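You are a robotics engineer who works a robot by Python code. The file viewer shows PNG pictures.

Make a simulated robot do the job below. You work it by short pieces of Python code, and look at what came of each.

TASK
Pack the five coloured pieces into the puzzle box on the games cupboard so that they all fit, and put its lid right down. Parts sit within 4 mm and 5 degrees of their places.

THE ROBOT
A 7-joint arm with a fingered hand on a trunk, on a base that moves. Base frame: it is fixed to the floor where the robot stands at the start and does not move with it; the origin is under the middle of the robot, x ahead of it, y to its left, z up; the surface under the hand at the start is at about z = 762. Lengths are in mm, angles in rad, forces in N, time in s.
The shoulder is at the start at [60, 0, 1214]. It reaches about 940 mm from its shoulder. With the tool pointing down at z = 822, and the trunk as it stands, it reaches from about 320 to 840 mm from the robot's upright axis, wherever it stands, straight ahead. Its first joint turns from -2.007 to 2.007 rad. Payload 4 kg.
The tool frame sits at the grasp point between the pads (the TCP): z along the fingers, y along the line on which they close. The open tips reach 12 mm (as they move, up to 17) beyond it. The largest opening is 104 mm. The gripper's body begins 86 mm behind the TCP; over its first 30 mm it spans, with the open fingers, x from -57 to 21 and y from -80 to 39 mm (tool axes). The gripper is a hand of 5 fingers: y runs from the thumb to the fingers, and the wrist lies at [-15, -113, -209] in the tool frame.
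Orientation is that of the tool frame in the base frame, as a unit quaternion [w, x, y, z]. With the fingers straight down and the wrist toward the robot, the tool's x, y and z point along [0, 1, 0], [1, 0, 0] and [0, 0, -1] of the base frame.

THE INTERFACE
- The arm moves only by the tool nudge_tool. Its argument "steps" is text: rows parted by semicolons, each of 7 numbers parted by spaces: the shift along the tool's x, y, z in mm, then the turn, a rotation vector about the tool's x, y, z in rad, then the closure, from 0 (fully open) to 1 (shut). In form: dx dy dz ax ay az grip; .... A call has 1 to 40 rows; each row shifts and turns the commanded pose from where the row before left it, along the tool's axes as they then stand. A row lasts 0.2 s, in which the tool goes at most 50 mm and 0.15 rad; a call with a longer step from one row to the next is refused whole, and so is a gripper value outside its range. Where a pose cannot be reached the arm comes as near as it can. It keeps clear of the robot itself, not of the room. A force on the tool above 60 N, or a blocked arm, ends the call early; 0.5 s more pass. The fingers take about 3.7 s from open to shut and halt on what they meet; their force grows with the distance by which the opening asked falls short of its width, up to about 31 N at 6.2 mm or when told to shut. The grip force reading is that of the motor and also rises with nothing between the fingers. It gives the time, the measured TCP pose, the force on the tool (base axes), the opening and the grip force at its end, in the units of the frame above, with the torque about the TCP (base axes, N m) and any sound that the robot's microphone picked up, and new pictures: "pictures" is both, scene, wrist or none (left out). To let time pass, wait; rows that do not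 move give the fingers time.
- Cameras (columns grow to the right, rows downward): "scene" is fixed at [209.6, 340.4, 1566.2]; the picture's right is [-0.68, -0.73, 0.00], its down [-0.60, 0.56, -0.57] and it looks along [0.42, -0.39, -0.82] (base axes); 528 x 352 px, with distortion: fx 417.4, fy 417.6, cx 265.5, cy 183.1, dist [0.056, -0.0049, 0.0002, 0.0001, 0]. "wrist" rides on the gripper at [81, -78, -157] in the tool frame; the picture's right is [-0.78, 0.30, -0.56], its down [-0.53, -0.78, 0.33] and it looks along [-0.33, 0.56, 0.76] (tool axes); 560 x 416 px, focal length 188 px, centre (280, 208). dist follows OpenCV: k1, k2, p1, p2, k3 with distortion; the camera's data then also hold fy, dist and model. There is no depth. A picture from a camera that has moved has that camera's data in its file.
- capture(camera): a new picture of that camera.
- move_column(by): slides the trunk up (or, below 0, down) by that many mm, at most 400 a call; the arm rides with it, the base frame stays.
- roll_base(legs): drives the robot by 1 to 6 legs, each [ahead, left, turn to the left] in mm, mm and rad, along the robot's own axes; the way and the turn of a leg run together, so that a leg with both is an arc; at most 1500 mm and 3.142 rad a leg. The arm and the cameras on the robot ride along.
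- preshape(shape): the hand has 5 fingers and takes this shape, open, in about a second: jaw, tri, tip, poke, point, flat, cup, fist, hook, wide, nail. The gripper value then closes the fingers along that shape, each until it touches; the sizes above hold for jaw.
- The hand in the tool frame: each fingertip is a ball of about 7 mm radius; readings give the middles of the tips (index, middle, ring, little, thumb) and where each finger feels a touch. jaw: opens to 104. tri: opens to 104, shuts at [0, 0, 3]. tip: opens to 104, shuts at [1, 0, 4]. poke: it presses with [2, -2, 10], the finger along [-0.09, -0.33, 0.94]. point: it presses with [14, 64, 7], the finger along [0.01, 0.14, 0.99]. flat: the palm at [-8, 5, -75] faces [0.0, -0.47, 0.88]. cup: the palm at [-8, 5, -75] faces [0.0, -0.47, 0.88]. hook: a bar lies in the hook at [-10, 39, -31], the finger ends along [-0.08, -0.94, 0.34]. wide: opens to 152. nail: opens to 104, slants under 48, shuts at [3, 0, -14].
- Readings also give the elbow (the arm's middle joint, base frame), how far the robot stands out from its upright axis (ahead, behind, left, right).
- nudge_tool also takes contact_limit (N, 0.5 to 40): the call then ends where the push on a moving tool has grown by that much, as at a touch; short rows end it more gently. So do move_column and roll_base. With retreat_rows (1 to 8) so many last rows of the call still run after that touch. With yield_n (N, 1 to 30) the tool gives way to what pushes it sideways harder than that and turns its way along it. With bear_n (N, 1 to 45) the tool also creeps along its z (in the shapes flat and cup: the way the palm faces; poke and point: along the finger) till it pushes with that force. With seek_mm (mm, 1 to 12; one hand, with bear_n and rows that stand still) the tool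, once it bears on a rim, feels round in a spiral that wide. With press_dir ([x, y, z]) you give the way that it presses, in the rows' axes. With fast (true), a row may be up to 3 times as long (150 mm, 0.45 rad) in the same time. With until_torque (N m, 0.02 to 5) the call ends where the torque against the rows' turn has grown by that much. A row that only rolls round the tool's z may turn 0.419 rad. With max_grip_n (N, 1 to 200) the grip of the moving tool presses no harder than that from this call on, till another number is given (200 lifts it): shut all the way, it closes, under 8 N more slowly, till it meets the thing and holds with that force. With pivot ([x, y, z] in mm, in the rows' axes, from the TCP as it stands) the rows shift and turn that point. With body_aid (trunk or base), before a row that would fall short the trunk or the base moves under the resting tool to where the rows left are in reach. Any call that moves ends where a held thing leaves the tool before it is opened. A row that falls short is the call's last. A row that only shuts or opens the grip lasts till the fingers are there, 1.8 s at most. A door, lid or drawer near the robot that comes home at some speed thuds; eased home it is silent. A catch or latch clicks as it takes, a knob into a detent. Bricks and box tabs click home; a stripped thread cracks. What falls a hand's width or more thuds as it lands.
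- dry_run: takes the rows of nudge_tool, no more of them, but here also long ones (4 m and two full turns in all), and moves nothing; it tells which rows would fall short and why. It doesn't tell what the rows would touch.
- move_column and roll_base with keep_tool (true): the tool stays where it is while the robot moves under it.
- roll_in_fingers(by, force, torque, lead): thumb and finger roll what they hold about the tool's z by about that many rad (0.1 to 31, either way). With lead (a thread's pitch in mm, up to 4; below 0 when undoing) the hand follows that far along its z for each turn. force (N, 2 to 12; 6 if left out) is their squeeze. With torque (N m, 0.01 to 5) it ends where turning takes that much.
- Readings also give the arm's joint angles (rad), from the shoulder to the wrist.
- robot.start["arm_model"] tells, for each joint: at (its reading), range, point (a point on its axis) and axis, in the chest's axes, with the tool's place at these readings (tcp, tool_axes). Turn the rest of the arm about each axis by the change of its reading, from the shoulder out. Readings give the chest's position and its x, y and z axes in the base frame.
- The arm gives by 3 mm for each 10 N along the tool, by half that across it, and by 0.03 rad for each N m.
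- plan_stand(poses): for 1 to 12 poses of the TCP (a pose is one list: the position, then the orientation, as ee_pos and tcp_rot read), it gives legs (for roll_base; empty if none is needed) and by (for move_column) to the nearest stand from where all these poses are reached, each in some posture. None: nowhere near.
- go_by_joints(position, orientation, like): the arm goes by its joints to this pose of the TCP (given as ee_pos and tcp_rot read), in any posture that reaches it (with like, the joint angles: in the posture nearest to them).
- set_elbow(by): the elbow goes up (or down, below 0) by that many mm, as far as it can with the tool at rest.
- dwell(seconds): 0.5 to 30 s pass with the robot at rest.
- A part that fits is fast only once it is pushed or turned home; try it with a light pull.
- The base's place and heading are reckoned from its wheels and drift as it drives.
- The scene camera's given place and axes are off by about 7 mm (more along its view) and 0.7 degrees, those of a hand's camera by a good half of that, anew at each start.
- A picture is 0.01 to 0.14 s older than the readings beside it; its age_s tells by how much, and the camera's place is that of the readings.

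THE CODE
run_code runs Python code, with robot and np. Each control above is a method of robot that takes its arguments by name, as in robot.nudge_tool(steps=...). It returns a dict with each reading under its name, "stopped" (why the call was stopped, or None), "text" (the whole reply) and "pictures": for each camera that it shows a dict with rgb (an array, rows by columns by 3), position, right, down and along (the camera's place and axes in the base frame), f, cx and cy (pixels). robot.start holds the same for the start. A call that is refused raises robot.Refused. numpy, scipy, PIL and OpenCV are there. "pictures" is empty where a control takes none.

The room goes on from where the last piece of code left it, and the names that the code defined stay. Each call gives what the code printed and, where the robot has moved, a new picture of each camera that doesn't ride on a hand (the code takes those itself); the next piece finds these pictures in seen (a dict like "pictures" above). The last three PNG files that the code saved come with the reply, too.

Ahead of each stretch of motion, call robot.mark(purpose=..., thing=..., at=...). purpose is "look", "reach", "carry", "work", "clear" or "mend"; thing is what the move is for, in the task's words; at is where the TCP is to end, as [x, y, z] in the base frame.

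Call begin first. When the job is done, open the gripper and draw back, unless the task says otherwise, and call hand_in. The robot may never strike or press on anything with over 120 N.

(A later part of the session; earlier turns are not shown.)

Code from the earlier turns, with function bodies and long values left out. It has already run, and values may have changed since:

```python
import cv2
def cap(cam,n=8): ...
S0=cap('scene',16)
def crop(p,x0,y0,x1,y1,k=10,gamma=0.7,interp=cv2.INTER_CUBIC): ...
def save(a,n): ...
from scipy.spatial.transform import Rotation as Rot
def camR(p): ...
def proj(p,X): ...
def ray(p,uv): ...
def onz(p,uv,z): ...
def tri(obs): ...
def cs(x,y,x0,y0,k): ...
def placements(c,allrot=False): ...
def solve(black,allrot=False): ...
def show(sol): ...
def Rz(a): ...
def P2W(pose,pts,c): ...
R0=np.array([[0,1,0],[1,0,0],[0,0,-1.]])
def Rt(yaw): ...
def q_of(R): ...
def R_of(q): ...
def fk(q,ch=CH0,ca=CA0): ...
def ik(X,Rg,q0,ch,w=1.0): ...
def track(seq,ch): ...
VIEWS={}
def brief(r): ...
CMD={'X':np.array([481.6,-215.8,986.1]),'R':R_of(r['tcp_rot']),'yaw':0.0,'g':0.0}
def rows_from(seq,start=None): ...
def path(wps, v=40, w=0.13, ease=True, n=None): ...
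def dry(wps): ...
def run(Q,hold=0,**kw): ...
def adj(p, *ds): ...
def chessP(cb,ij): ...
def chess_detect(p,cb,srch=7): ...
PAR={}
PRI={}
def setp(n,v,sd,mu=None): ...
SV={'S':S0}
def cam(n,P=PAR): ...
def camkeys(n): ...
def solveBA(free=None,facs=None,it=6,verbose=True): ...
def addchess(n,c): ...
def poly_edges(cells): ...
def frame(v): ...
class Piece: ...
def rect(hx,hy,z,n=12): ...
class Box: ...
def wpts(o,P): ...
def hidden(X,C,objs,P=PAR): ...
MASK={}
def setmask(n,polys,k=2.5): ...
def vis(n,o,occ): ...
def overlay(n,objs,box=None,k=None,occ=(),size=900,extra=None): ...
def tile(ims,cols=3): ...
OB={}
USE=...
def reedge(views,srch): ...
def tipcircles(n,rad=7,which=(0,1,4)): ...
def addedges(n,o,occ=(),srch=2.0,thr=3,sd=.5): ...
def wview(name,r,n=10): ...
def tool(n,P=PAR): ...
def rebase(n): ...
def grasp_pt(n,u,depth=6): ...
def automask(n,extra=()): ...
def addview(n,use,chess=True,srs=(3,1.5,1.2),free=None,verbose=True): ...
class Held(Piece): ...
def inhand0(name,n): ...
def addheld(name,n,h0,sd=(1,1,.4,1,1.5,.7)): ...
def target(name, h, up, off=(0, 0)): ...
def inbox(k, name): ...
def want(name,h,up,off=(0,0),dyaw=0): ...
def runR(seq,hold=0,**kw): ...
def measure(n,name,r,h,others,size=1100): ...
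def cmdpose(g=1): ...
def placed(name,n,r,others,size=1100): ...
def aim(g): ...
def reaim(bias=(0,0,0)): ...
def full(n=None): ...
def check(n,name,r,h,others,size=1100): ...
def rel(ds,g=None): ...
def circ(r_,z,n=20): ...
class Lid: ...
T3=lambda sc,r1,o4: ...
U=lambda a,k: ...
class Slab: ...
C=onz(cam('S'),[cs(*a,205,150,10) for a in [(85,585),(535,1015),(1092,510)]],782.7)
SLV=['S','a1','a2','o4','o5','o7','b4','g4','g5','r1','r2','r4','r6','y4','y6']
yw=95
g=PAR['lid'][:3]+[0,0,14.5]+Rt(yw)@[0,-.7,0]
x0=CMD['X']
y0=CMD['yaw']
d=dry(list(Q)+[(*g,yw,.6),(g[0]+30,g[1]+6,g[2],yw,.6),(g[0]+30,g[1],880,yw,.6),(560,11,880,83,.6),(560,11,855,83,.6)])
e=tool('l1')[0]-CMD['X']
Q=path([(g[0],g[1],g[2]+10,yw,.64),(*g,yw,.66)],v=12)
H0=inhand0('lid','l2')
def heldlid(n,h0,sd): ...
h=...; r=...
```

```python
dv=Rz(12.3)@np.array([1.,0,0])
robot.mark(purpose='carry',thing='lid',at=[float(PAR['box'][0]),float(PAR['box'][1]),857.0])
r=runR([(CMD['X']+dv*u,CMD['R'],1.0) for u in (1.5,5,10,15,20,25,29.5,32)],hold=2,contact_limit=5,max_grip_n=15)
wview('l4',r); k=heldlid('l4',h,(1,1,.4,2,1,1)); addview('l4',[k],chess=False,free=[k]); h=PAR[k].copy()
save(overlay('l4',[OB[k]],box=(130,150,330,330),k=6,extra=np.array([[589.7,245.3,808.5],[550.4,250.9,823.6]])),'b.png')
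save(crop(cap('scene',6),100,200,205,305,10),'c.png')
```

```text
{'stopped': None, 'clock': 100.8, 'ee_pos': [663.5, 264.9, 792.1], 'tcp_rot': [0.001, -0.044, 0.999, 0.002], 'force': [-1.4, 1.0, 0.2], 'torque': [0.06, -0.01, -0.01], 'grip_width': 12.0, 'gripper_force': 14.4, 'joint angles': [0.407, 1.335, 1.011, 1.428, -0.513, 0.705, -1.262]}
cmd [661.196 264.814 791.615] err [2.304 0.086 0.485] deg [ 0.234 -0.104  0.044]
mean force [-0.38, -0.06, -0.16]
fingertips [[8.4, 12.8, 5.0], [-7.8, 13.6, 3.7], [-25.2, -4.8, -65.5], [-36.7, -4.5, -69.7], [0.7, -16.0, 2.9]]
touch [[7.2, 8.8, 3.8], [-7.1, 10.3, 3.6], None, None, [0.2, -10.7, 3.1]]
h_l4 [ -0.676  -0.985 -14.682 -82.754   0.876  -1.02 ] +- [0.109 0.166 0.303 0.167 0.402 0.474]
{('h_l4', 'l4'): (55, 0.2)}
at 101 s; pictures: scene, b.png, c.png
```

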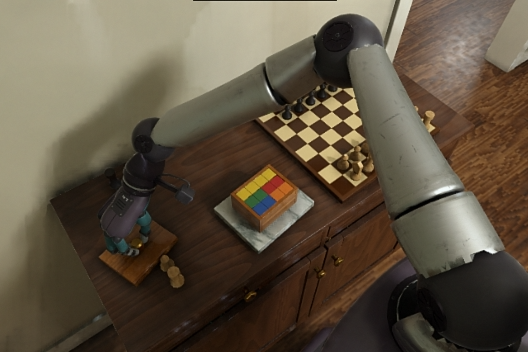

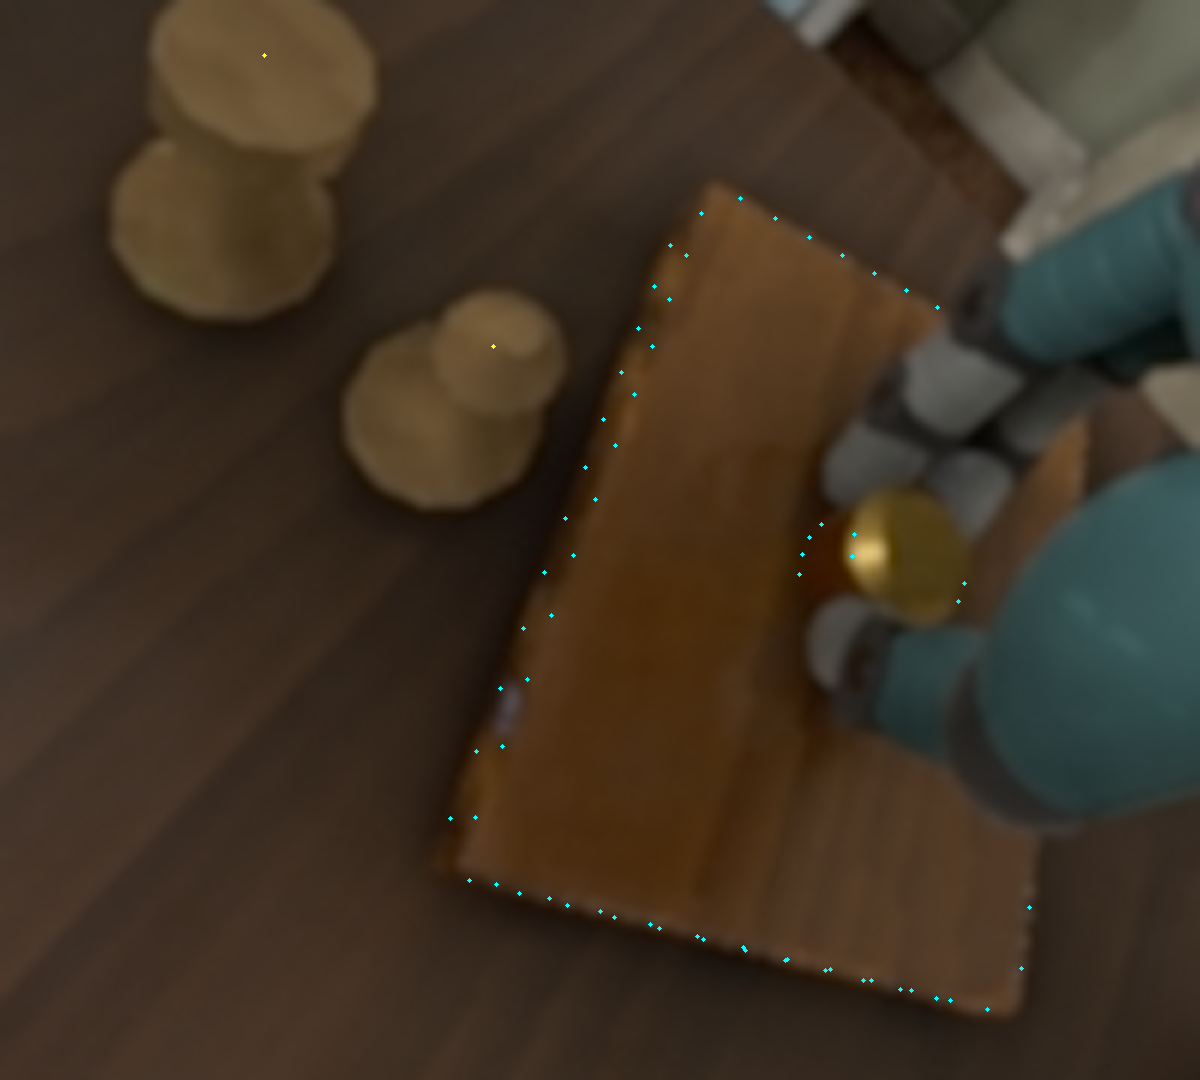

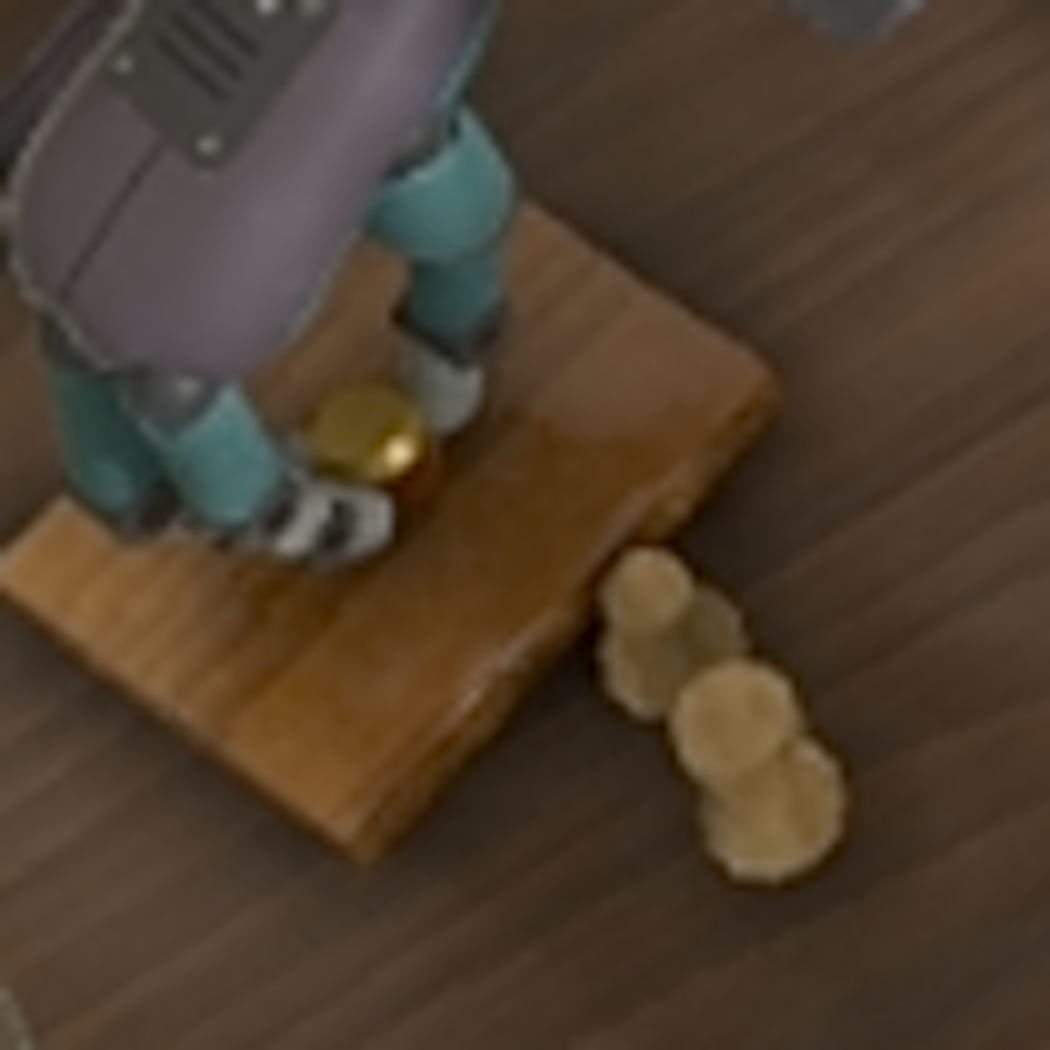

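```python
def wantlid(h,ztop,off=(0,0)):
    tb,Rb=frame(PAR['box']); t,Rp=frame(h); U=Rb@Rp.T
    return tb+Rb@np.array([off[0],off[1],ztop])-U@t,U@R0
reaim((.2,.5,-.8))
hh=h.copy(); hh[4:]=0; X,R_=wantlid(hh,15.1+5); y=PAR['box'][3]-h[3]; print(X,y)
x0=CMD['X']; y0=CMD['yaw']
Q=path([(x0[0]+1,x0[1]-2,x0[2]+40,y0,1),(x0[0]-2,x0[1]-45,880,y0-2,1),(612,110,902,y+4,1),(X[0]+2,X[1]+4,X[2]+15,y,1),(X[0],X[1],X[2]+6,y,1)],v=30)
Q=np.vstack([Q,[X[0],X[1],X[2]+2,y,1],[*X,y,1]]); print(Q); d=dry(Q); print(d)
def lidcheck(n,r,h,sd):
    wview(n,r); k=heldlid(n,h,sd); addview(n,[k,'box','slab'],chess=True,free=['v_'+n,k],srs=(4,2,1.2))
    t,R=OB[k].fr(PAR); tb,Rb=frame(PAR['box']); print('lid in box',Rb.T@(t-tb),np.degrees(Rot.from_matrix(Rb.T@R).as_rotvec()),'tool-cmd',tool(n)[0]-CMD['X'])
    save(overlay(n,[OB[a] for a in USE[n]],size=1200),'b.png')
    SV['S_'+n]=cap('scene',8); save(overlay('S_'+n,[OB[k],OB['box']],box=(210,140,320,250),k=9),'c.png'); return PAR[k].copy()
if d.startswith('every'):
    r=run(Q,hold=2); print(r['fingertips'],r['touch'],r.get('mean force'))
    h=lidcheck('l5',r,h,(1,1,.4,2,1,1))
```

```text
aim [661.987 264.196 792.137] tilt [-0.091  0.035 -0.   ] fit 0.3174088732476793 was [661.196 264.814 791.615]
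[559.546  12.079 870.489] 83.63744982586002
[[662.597 264.575 801.029  95.      1.   ]
 [663.103 263.637 820.401  95.      1.   ]
 [662.88  256.156 848.07   94.736   1.   ]
 [661.625 236.603 869.43   93.81    1.   ]
 [658.821 211.366 883.246  92.6     1.   ]
 [649.885 184.979 891.49   91.294   1.   ]
 [637.601 159.233 897.204  90.007   1.   ]
 [624.149 133.681 900.788  88.751   1.   ]
 [610.924 107.796 901.992  87.537   1.   ]
 [597.57   81.965 900.882  86.282   1.   ]
 [583.693  56.558 897.936  85.038   1.   ]
 [569.858  31.594 892.333  83.981   1.   ]
 [561.377  15.745 885.215  83.637   1.   ]
 [559.546  12.079 876.489  83.637   1.   ]
 [559.546  12.079 872.489  83.637   1.   ]
 [559.546  12.079 870.489  83.637   1.   ]]
every row is in reach
fingertips at the last pose, as now bent (base frame): [[551.0, 25.0, 866.0], [568.0, 24.0, 867.0], [583.0, 4.0, 937.0], [595.0, 2.0, 941.0], [557.0, -5.0, 868.0]]
{'stopped': None, 'clock': 105.2, 'ee_pos': [559.3, 11.0, 871.5], 'tcp_rot': [-0.001, 0.053, 0.999, 0.0], 'force': [0.8, 0.4, -1.4], 'torque': [0.01, 0.01, 0.07], 'grip_width': 12.0, 'gripper_force': 15.7, 'joint angles': [1.204, 1.098, 1.147, 1.866, -0.431, 0.827, -1.468]}
cmd [559.546  12.079 870.489] err [-0.246 -1.079  1.011] deg [0.006 0.114 0.289]
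[[8.4, 12.8, 5.0], [-7.8, 13.6, 3.7], [-25.2, -4.8, -65.5], [-36.7, -4.5, -69.7], [0.7, -16.0, 2.9]] [[7.0, 8.7, 3.7], [-7.3, 9.1, 3.7], None, None, [0.9, -10.4, 2.8]] [-0.43, 0.14, -1.38]
v_l5 [ 0.177 -0.317  0.362  0.     0.     0.   ] +- [0.385 0.381 0.379 0.001 0.001 0.001]
h_l5 [ -1.095  -0.692 -14.69  -83.195   0.624  -2.121] +- [0.114 0.209 0.315 0.173 0.429 0.614]
{('h_l5', 'l5'): (49, 0.27), ('box', 'l5'): (20, 0.25), ('slab', 'l5'): (45, 0.1)}
lid in box [-0.943 -0.567 20.802] [ 0.86  -1.923 -0.164] tool-cmd [-0.551 -0.261  0.717]
at 105 s; pictures: scene, b.png, c.png
```

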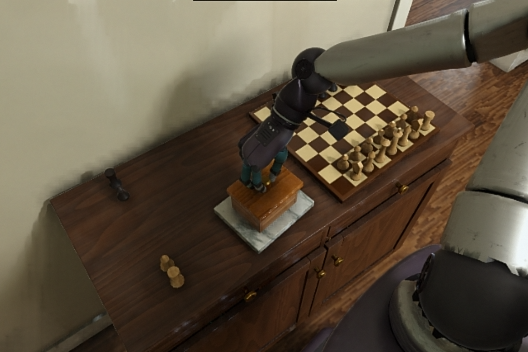

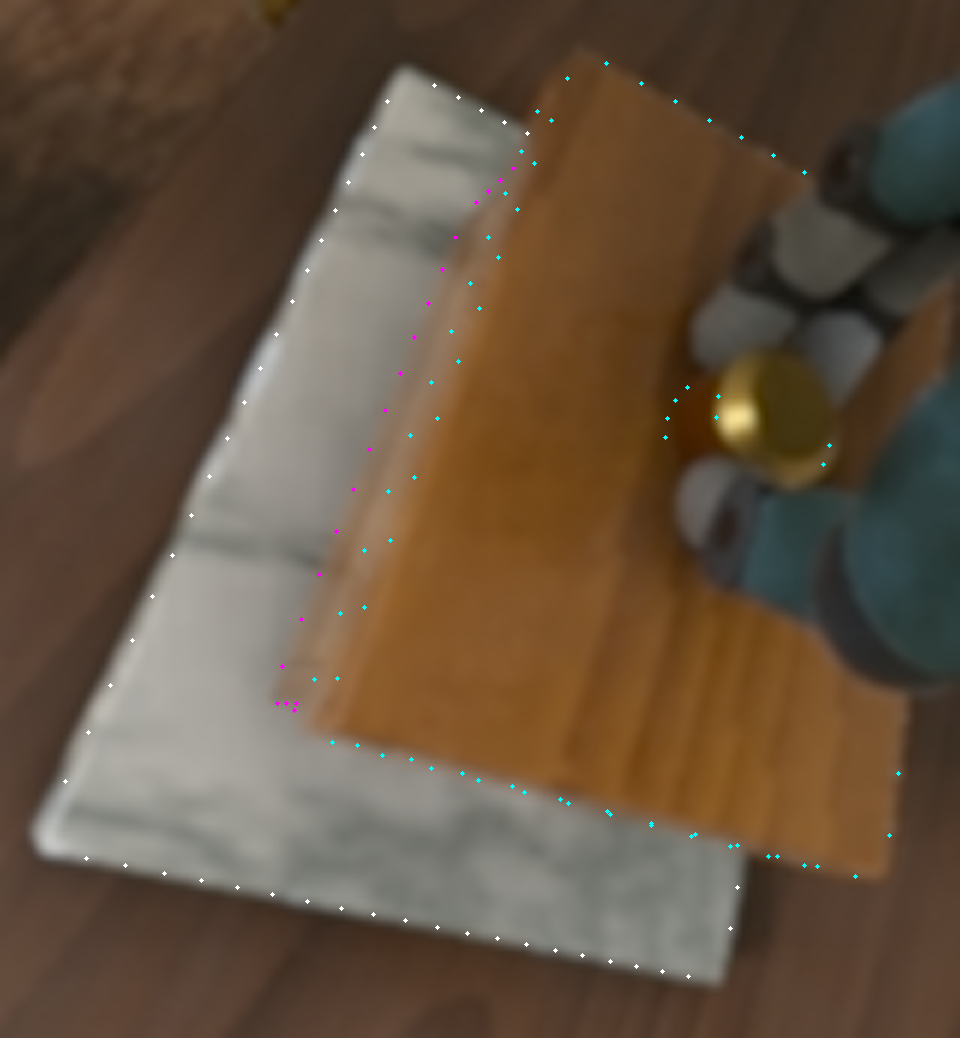

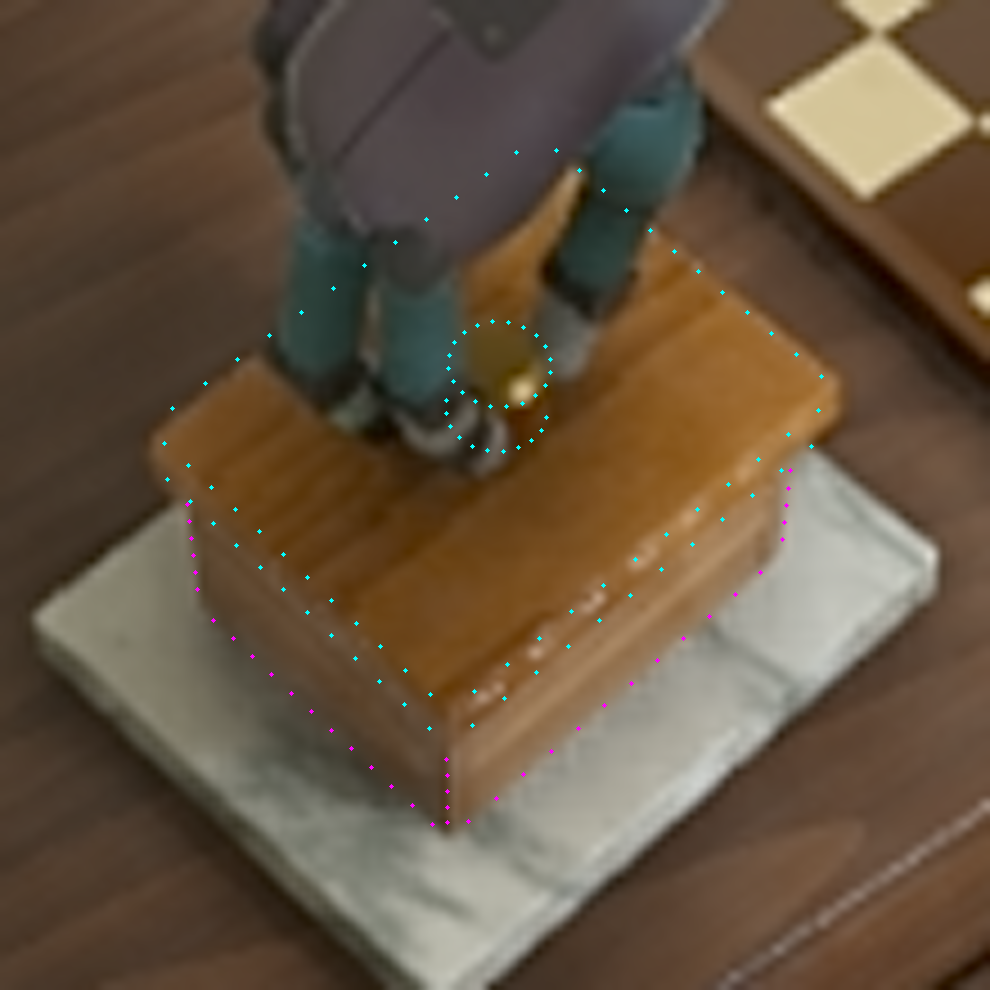

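```python
m=np.zeros((352,528),np.uint8); cv2.fillPoly(m,[np.round(np.array([(245,0),(730,0),(710,140),(640,240),(590,380),(500,480),(400,450),(330,430),(255,360)])/9+[210,140]).astype(np.int32)],1); MASK['S_l5']=cv2.dilate(m,np.ones((3,3),np.uint8))
PRI['h_l5']=(np.r_[h[:4],0,0],np.array([1,1,.5,2,.7,.7]))
for sr in (1.5,1.2):
    reedge(['l5'],sr); addedges('S_l5',OB['h_l5'],[],sr); solveBA(free=['h_l5'],it=3,verbose=sr<1.4)
t,R=OB['h_l5'].fr(PAR); tb,Rb=frame(PAR['box']); print('lid in box',Rb.T@(t-tb),np.degrees(Rot.from_matrix(Rb.T@R).as_rotvec()))
h=PAR['h_l5'].copy()
PAR['h_l4']=h.copy()
save(tile([overlay(n,[OB['h_'+n]],box=(195,172,312,328),k=7) for n in ('l4','l5')],2),'a.png')
Xa,Ra,e=aim(1); Xv,Rv=tool('l5'); print(Xv-Xa,np.degrees(Rot.from_matrix(Rv@Ra.T).as_rotvec()))
```

```text
h_l5 [ -0.927  -0.801 -14.396 -82.862  -0.661  -0.07 ] +- [0.106 0.179 0.288 0.161 0.301 0.394]
{('h_l5', 'l5'): (46, 0.31), ('h_l5', 'S_l5'): (52, 0.35)}
lid in box [-0.813 -0.415 21.097] [-0.42   0.126  0.175]
[-0.108  0.641  0.05 ] [0.214 0.183 0.284]
at 105 s; pictures: scene, a.png
```

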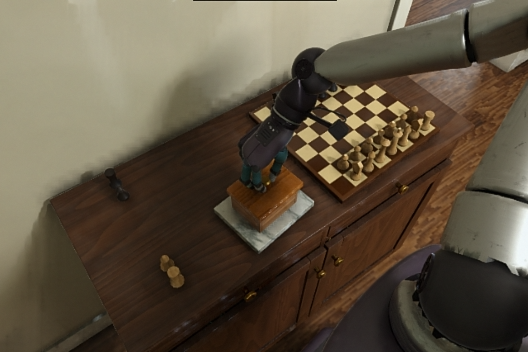

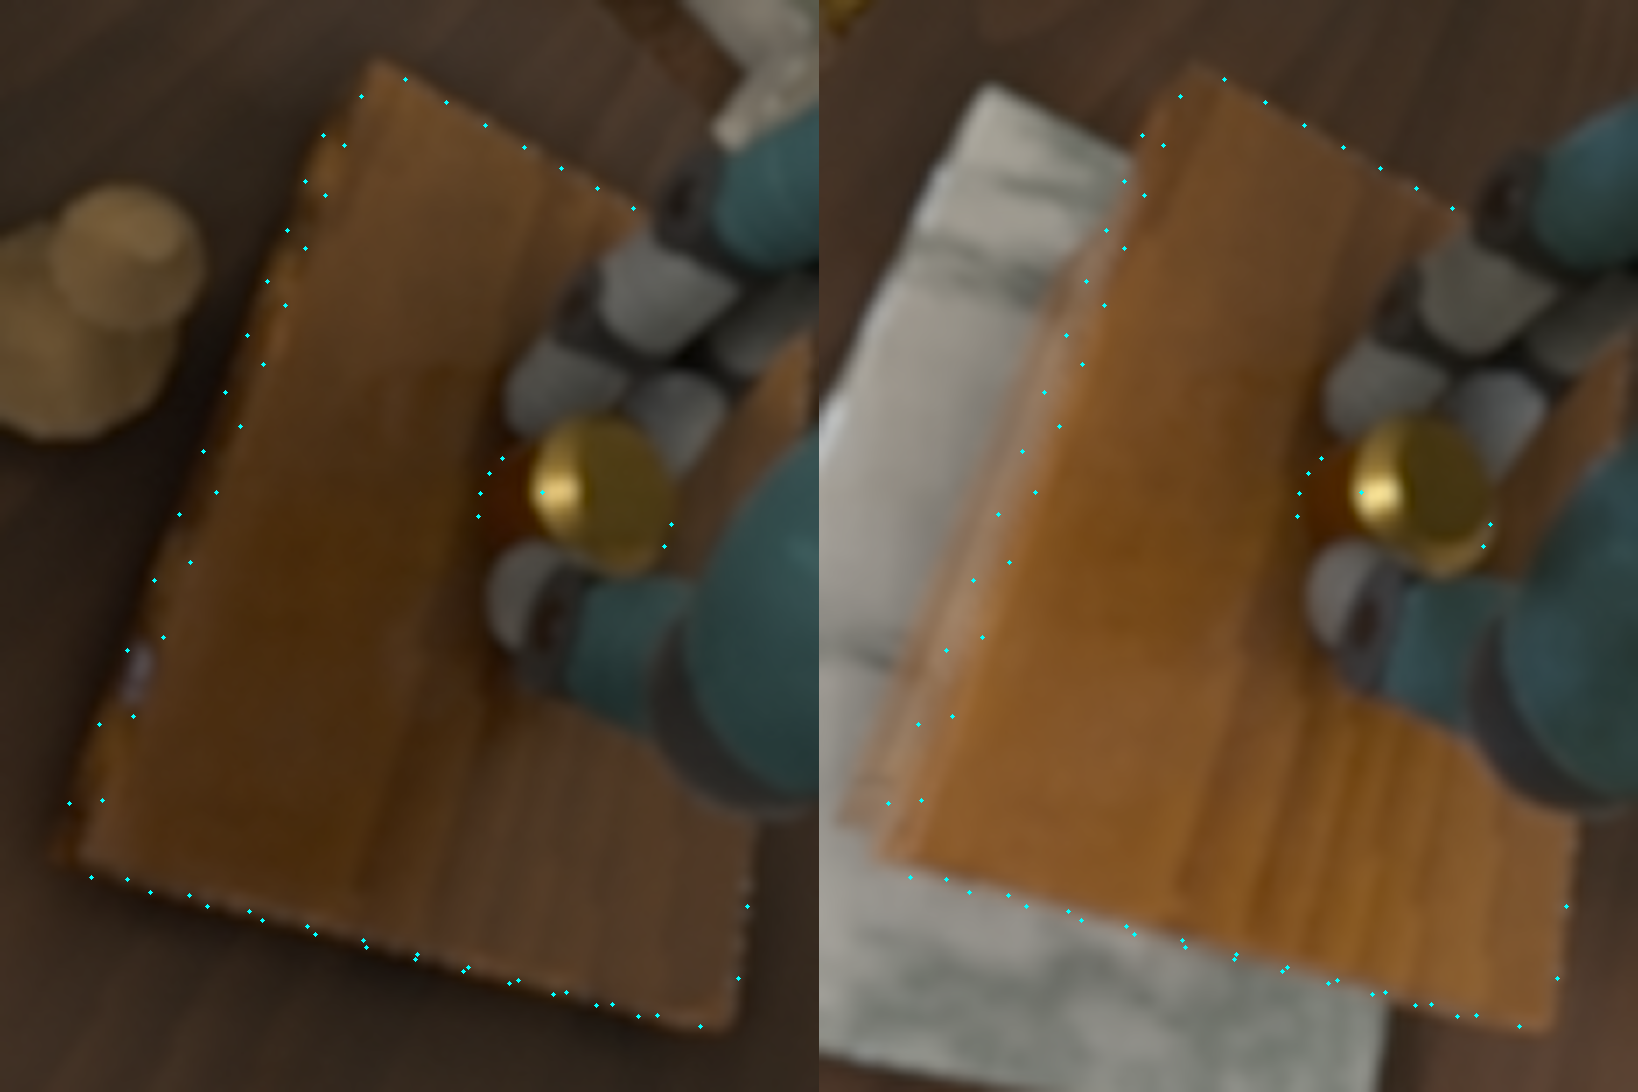

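```python
rebase('l5')
r=runR(rel([(.8,.3,-1.5),(.9,.3,-3.5),(.9,.3,-5.5),(.9,.3,-7),(.9,.3,-8.5),(.9,.3,-10.5),(.9,.3,-12.5),(.9,.3,-14),(.9,.3,-15.2),(.9,.3,-16.4),(.9,.3,-17.6),(.9,.3,-18.8)]),hold=2,contact_limit=5)
h6=lidcheck('l6',r,h,(.3,.3,.3,.5,.3,.3))
```

```text
rebase [558.995  11.818 871.206] 83.91967019675927 [0.237 0.201]
{'stopped': "stopped in row 13: the force on the tool changed by as much as was asked; the commanded pose now lies on the row's line, as far along as the tool got", 'clock': 108.2, 'ee_pos': [560.9, 12.5, 856.4], 'tcp_rot': [-0.002, 0.056, 0.998, 0.003], 'force': [-1.6, -0.8, 1.6], 'torque': [0.01, 0.03, 0.02], 'grip_width': 13.9, 'gripper_force': 14.3, 'joint angles': [1.183, 1.126, 1.114, 1.859, -0.447, 0.799, -1.471]}
cmd [559.89   12.132 852.406] err [1.01  0.368 3.994] deg [ 0.118  0.01  -0.343]
fingertips [[8.9, 12.5, 3.9], [-9.5, 12.8, 3.9], [-25.2, -4.8, -65.5], [-36.7, -4.5, -69.7], [-0.2, -17.0, 2.4]]
touch [[6.6, 8.1, 4.4], [-6.4, 8.8, 2.6], None, None, [-0.1, -12.0, 2.2]]
v_l6 [ 0.206  0.166  0.434 -0.     0.     0.   ] +- [0.371 0.372 0.367 0.001 0.001 0.001]
h_l6 [ -1.162  -1.006 -14.134 -82.844  -0.364  -0.061] +- [0.109 0.159 0.245 0.171 0.249 0.261]
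{('h_l6', 'l6'): (47, 0.25), ('box', 'l6'): (17, 0.21), ('slab', 'l6'): (46, 0.16)}
lid in box [0.945 0.397 5.541] [-0.08   0.241 -0.237] tool-cmd [0.706 0.778 2.987]
at 108 s; pictures: scene, b.png, c.png
```

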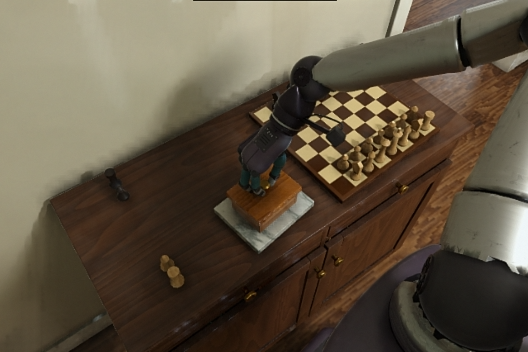

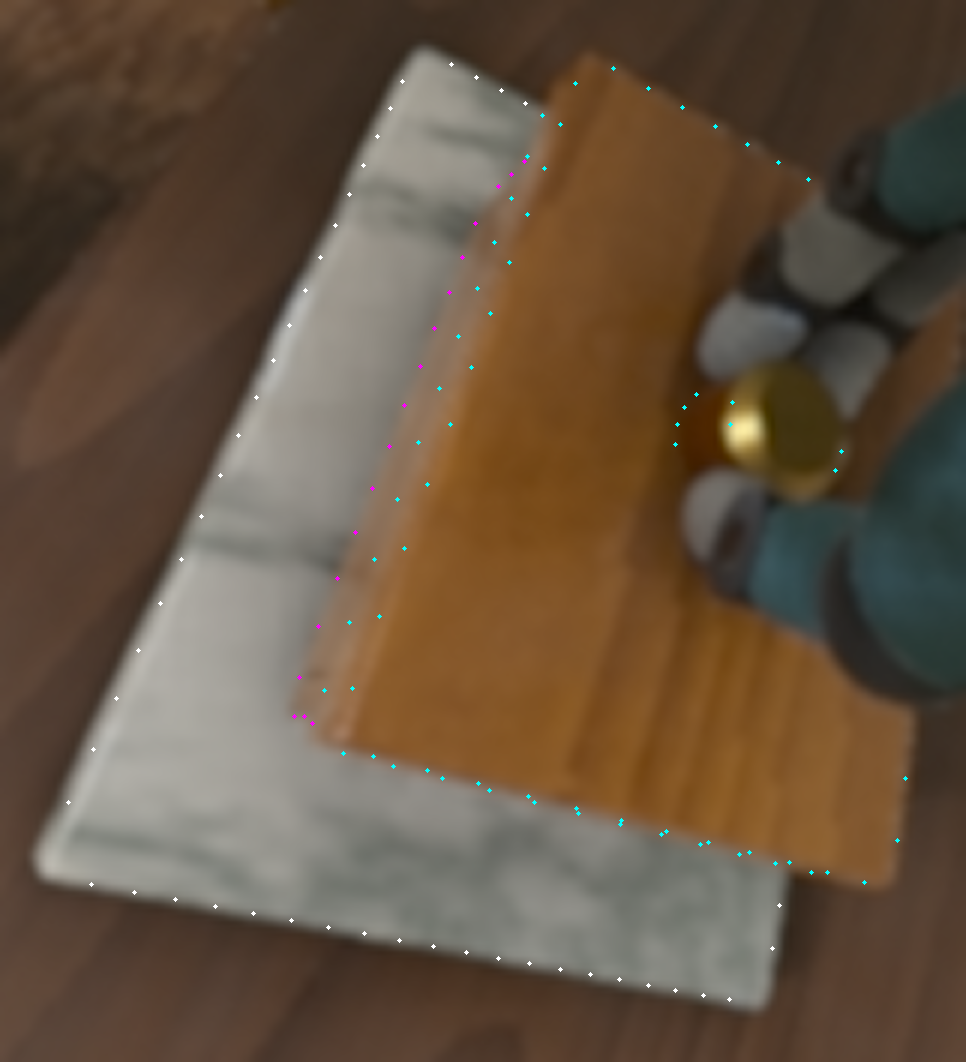

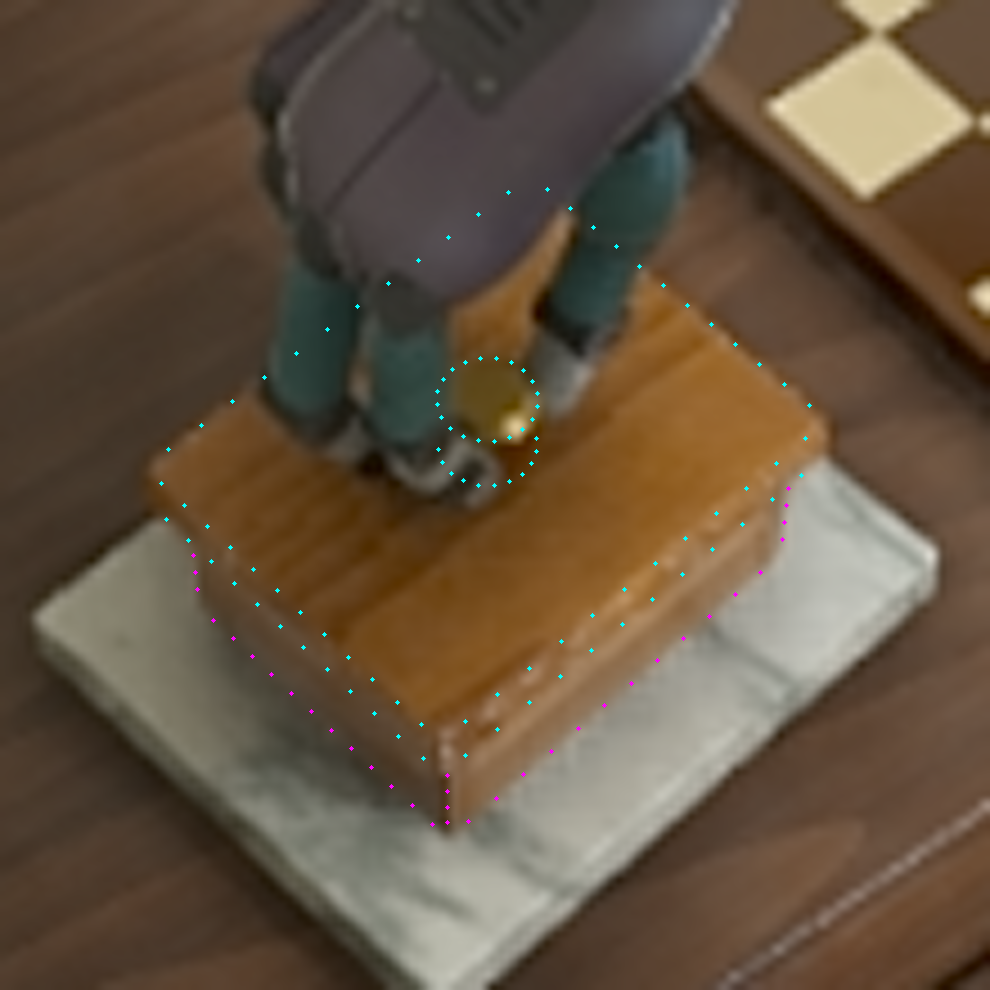

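```python
reaim()
robot.mark(purpose='work',thing='lid',at=CMD['X'].tolist())
r=runR([(CMD['X'],CMD['R'],1.0)],hold=3,bear_n=12); print(r['text'])
h7=lidcheck('l7',r,h6,(.5,.5,1,.5,.3,.3))
```

```text
aim [559.818  12.083 854.805] tilt [ 0.123  0.126 -0.322] fit 0.3942716484758754 was [559.89   12.132 852.406]
{'stopped': None, 'clock': 109.2, 'ee_pos': [560.4, 11.5, 855.3], 'tcp_rot': [-0.001, 0.056, 0.998, 0.003], 'force': [0.6, -1.1, 9.2], 'torque': [0.04, -0.01, -0.03], 'grip_width': 13.8, 'gripper_force': 15.0, 'joint angles': [1.183, 1.127, 1.112, 1.861, -0.449, 0.794, -1.471]}
cmd [559.818  12.083 854.805] err [ 0.582 -0.583  0.495] deg [ 0.226 -0.03  -0.021]
mean force [0.03, -1.2, 7.04]
fingertips [[8.9, 12.5, 3.9], [-9.5, 12.8, 3.9], [-25.2, -4.8, -65.5], [-36.7, -4.5, -69.7], [-0.2, -17.0, 2.4]]
touch [[6.1, 8.2, 4.2], [-7.1, 9.3, 3.9], None, None, [-0.3, -12.2, 1.6]]
clock: 109.2
ee_pos: [560.4, 11.5, 855.3]
tcp_rot: [-0.001, 0.056, 0.998, 0.003]
force: [0.6, -1.1, 9.2]
mean force: [0.03, -1.2, 7.04]
torque: [0.04, -0.01, -0.03]
grip_width: 13.8
gripper_force: 15.0
shape: tri
fingertips: [[8.9, 12.5, 3.9], [-9.5, 12.8, 3.9], [-25.2, -4.8, -65.5], [-36.7, -4.5, -69.7], [-0.2, -17.0, 2.4]]
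touch: [[6.1, 8.2, 4.2], [-7.1, 9.3, 3.9], -, -, [-0.3, -12.2, 1.6]]
joint angles: [1.183, 1.127, 1.112, 1.861, -0.449, 0.794, -1.471]
elbow: [279.6, -242.1, 1241.7]
joints allow a turn about the tool's z of: [6.283, -2.443]
trunk travel left (down, up): [-676.0, 314.0]
robot x, y, heading: [97.2, 49.4, 0.003]
stands out: [526.0, 275.0, 276.0, 376.0]
chest position: [114.5, 50.2, 1098.8]
chest axes: [[0.9999, 0.0029, -0.0147], [-0.0029, 1.0, 0.0006], [0.0147, -0.0006, 0.9999]]
v_l7 [-0.356  0.456  0.455 -0.    -0.     0.   ] +- [0.374 0.372 0.377 0.001 0.001 0.001]
h_l7 [ -1.342  -0.988 -12.85  -82.718  -0.011   0.001] +- [0.106 0.183 0.395 0.152 0.245 0.268]
{('h_l7', 'l7'): (52, 0.27), ('box', 'l7'): (17, 0.2), ('slab', 'l7'): (46, 0.19)}
lid in box [0.863 0.309 6.262] [ 0.31   0.097 -0.161] tool-cmd [0.685 0.911 0.023]
at 109 s; pictures: scene, b.png, c.png
```

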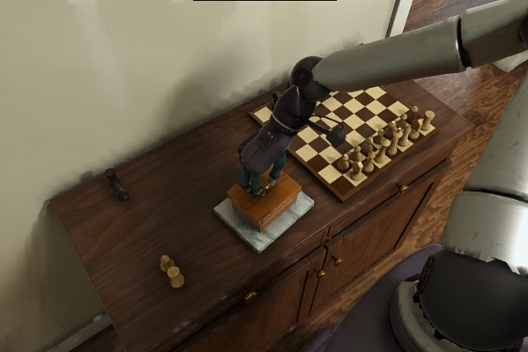

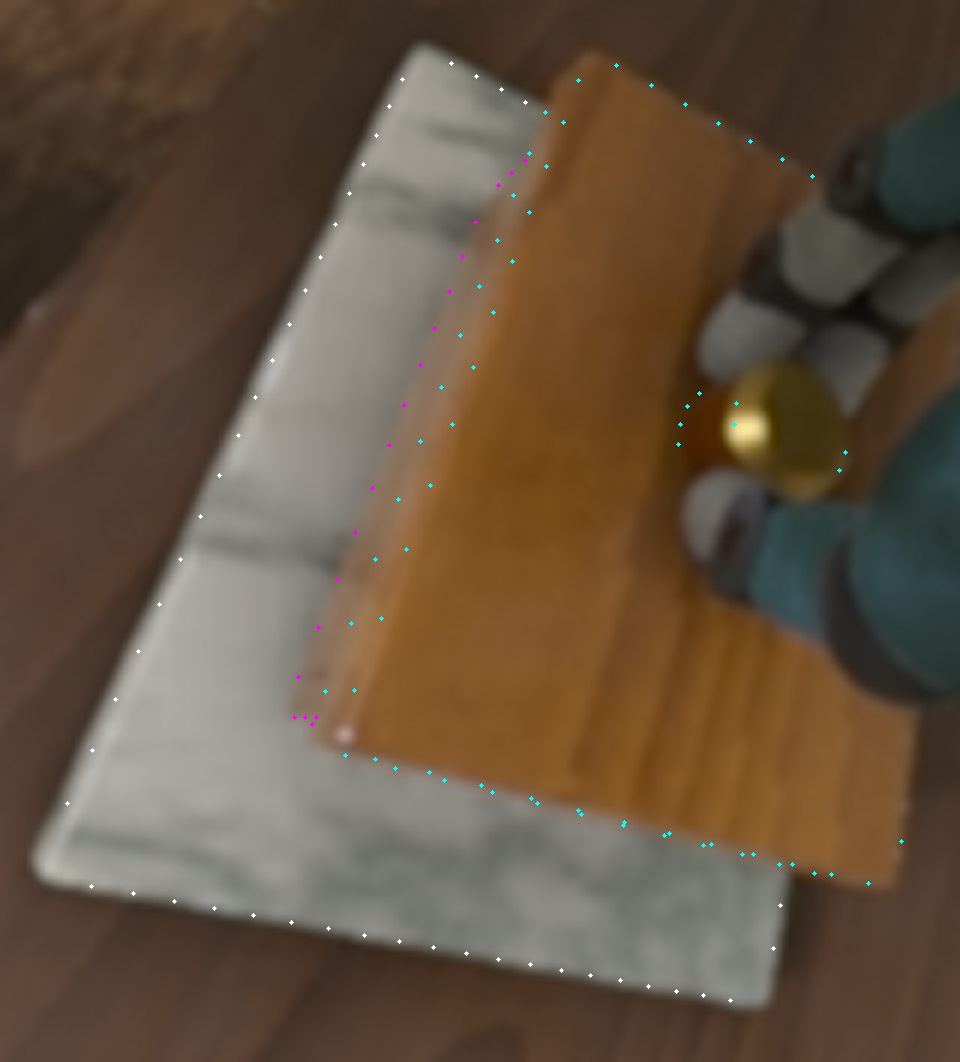

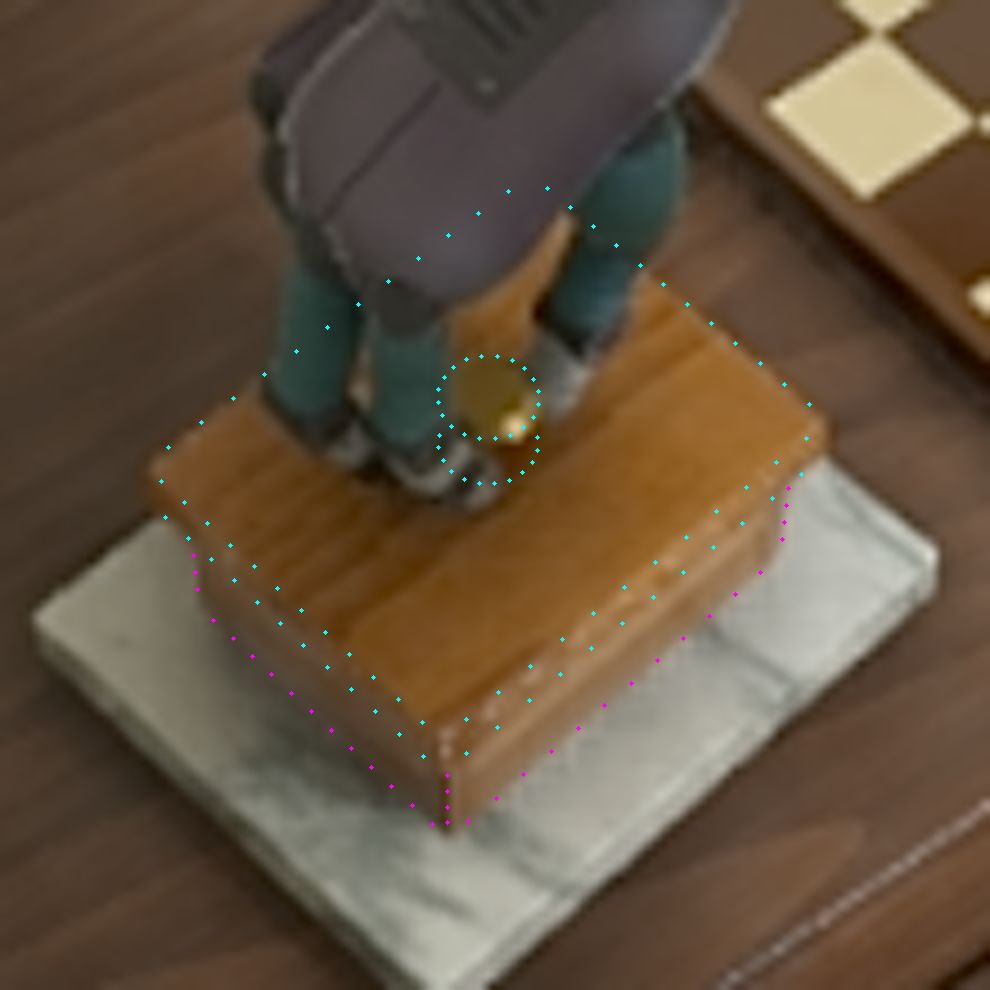

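```python
reaim(); x0=CMD['X'].copy(); y0=CMD['yaw']
end=x0+[-50,-95,150]
robot.mark(purpose='clear',thing='lid',at=end.tolist())
r=runR([(x0+[0,0,2.5],CMD['R'],.66)])
Q=path([(x0[0],x0[1],x0[2]+35,y0,.55),(x0[0]-18,x0[1]-35,x0[2]+105,y0,.25),(*end,y0,0)],v=30); d=dry(Q); print(d)
if r['grip_width']>28 and d.startswith('every'):
    r=run(Q); print(r['text'])
    SV['SF']=cap('scene',12); wview('f1',r)
    setp('lidF',np.r_[PAR['box'][:3]+[0,0,6],PAR['box'][3],0,0],[3,3,3,3,3,3]); OB['lidF']=Lid('lidF')
    addview('f1',['lidF','box','slab'],free=['v_f1','lidF'],verbose=False)
    for sr in (1.5,1.2): reedge(['f1'],sr); addedges('SF',OB['lidF'],[],sr); solveBA(free=['v_f1','lidF'],it=3,verbose=sr<1.4)
    print('lid minus box',PAR['lidF']-np.r_[PAR['box'],0,0])
    save(np.vstack([crop(S0,30,20,500,320,3),crop(SV['SF'],30,20,500,320,3)]),'a.png')
    save(crop(VIEWS['f1'],0,0,560,416,2.5),'b.png')
```

```text
aim [559.777  12.086 850.012] tilt [0.13  0.125 0.006] fit 0.3923186716293301 was [559.818  12.083 854.805]
{'stopped': None, 'clock': 110.0, 'ee_pos': [560.2, 12.8, 853.8], 'tcp_rot': [-0.002, 0.056, 0.998, 0.002], 'force': [-0.1, -0.3, 5.4], 'torque': [0.03, 0.0, -0.02], 'grip_width': 27.4, 'gripper_force': 0.1, 'joint angles': [1.183, 1.127, 1.11, 1.862, -0.449, 0.791, -1.471]}
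cmd [559.777  12.086 852.512] err [0.423 0.714 1.288] deg [ 0.112  0.091 -0.027]
fingertips [[9.1, 19.5, 4.0], [-8.6, 20.4, 3.5], [-25.4, -5.5, -65.3], [-37.3, -6.3, -69.6], [-0.7, -23.1, 3.1]]
touch [[8.7, 20.3, 11.8], [-12.6, 18.8, 12.1], None, None, [3.7, -25.5, 11.5]]
every row is in reach
fingertips at the last pose, as now bent (base frame): [[504.0, -58.0, 996.0], [522.0, -59.0, 996.0], [534.0, -93.0, 1063.0], [546.0, -93.0, 1068.0], [507.0, -109.0, 997.0]]
at 110 s; pictures: scene
```

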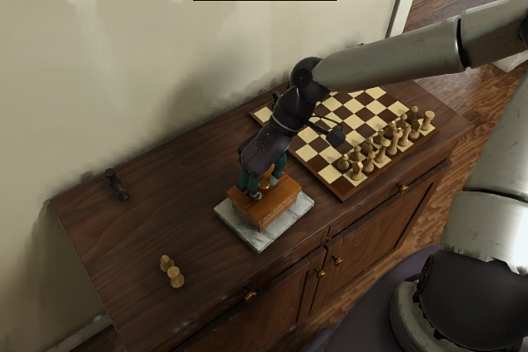

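```python
Q=path([(x0[0],x0[1],x0[2]+12,y0,.65),(x0[0],x0[1],x0[2]+38,y0,.52),(x0[0]-18,x0[1]-35,x0[2]+105,y0,.22),(*end,y0,0)],v=24)
r=run(Q); print(r['text'])
SV['SF']=cap('scene',12); wview('f1',r)
setp('lidF',np.r_[PAR['box'][:3]+[0,0,6],PAR['box'][3],0,0],[3,3,3,3,3,3]); OB['lidF']=Lid('lidF')
addview('f1',['lidF','box','slab'],free=['v_f1','lidF'],verbose=False)
for sr in (1.5,1.2): reedge(['f1'],sr); addedges('SF',OB['lidF'],[],sr); solveBA(free=['v_f1','lidF'],it=3,verbose=sr<1.4)
print('lid minus box',PAR['lidF']-np.r_[PAR['box'],0,0])
save(np.vstack([crop(S0,30,20,500,320,3),crop(SV['SF'],30,20,500,320,3)]),'a.png')
save(crop(VIEWS['f1'],0,0,560,416,2.5),'b.png')
```

```text
{'stopped': None, 'clock': 112.8, 'ee_pos': [510.8, -83.0, 1000.5], 'tcp_rot': [-0.001, 0.056, 0.998, 0.003], 'force': [0.1, 0.0, 0.8], 'torque': [-0.01, -0.03, -0.01], 'grip_width': 96.2, 'gripper_force': 0.0, 'joint angles': [1.573, 0.911, 1.396, 1.805, -0.262, 1.22, -1.595]}
cmd [ 509.777  -82.914 1000.012] err [ 1.023 -0.086  0.488] deg [ 0.35   0.095 -0.027]
clock: 112.8
ee_pos: [510.8, -83.0, 1000.5]
tcp_rot: [-0.001, 0.056, 0.998, 0.003]
force: [0.1, 0.0, 0.8]
torque: [-0.01, -0.03, -0.01]
grip_width: 96.2
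gripper_force: 0.0
shape: tri
fingertips: [[9.1, 58.8, 2.6], [-8.6, 59.3, 4.0], [-25.2, -7.9, -56.3], [-36.1, -8.4, -61.4], [0.2, -60.5, 1.4]]
joint angles: [1.573, 0.911, 1.396, 1.805, -0.262, 1.22, -1.595]
elbow: [158.8, -227.2, 1310.4]
joints allow a turn about the tool's z of: [1.745, -2.094]
trunk travel left (down, up): [-676.0, 314.0]
robot x, y, heading: [97.2, 49.4, 0.003]
stands out: [476.0, 275.0, 276.0, 349.0]
chest position: [114.6, 50.1, 1098.7]
chest axes: [[0.9999, 0.0029, -0.0147], [-0.0029, 1.0, 0.0007], [0.0147, -0.0006, 0.9999]]
v_f1 [-0.299 -0.17   1.645  0.002  0.     0.   ] +- [0.442 0.412 0.357 0.001 0.001 0.001]
lidF [560.812  12.053 841.808   1.08    0.167   0.049] +- [0.23  0.169 0.358 0.247 0.315 0.389]
{('cb', 'f1'): (26, 0.12), ('lidF', 'f1'): (87, 0.24), ('box', 'f1'): (29, 0.28), ('slab', 'f1'): (49, 0.19), ('lidF', 'SF'): (98, 0.2)}
lid minus box [0.363 0.755 6.101 0.197 0.167 0.049]
at 116 s; pictures: scene, a.png, b.png
```

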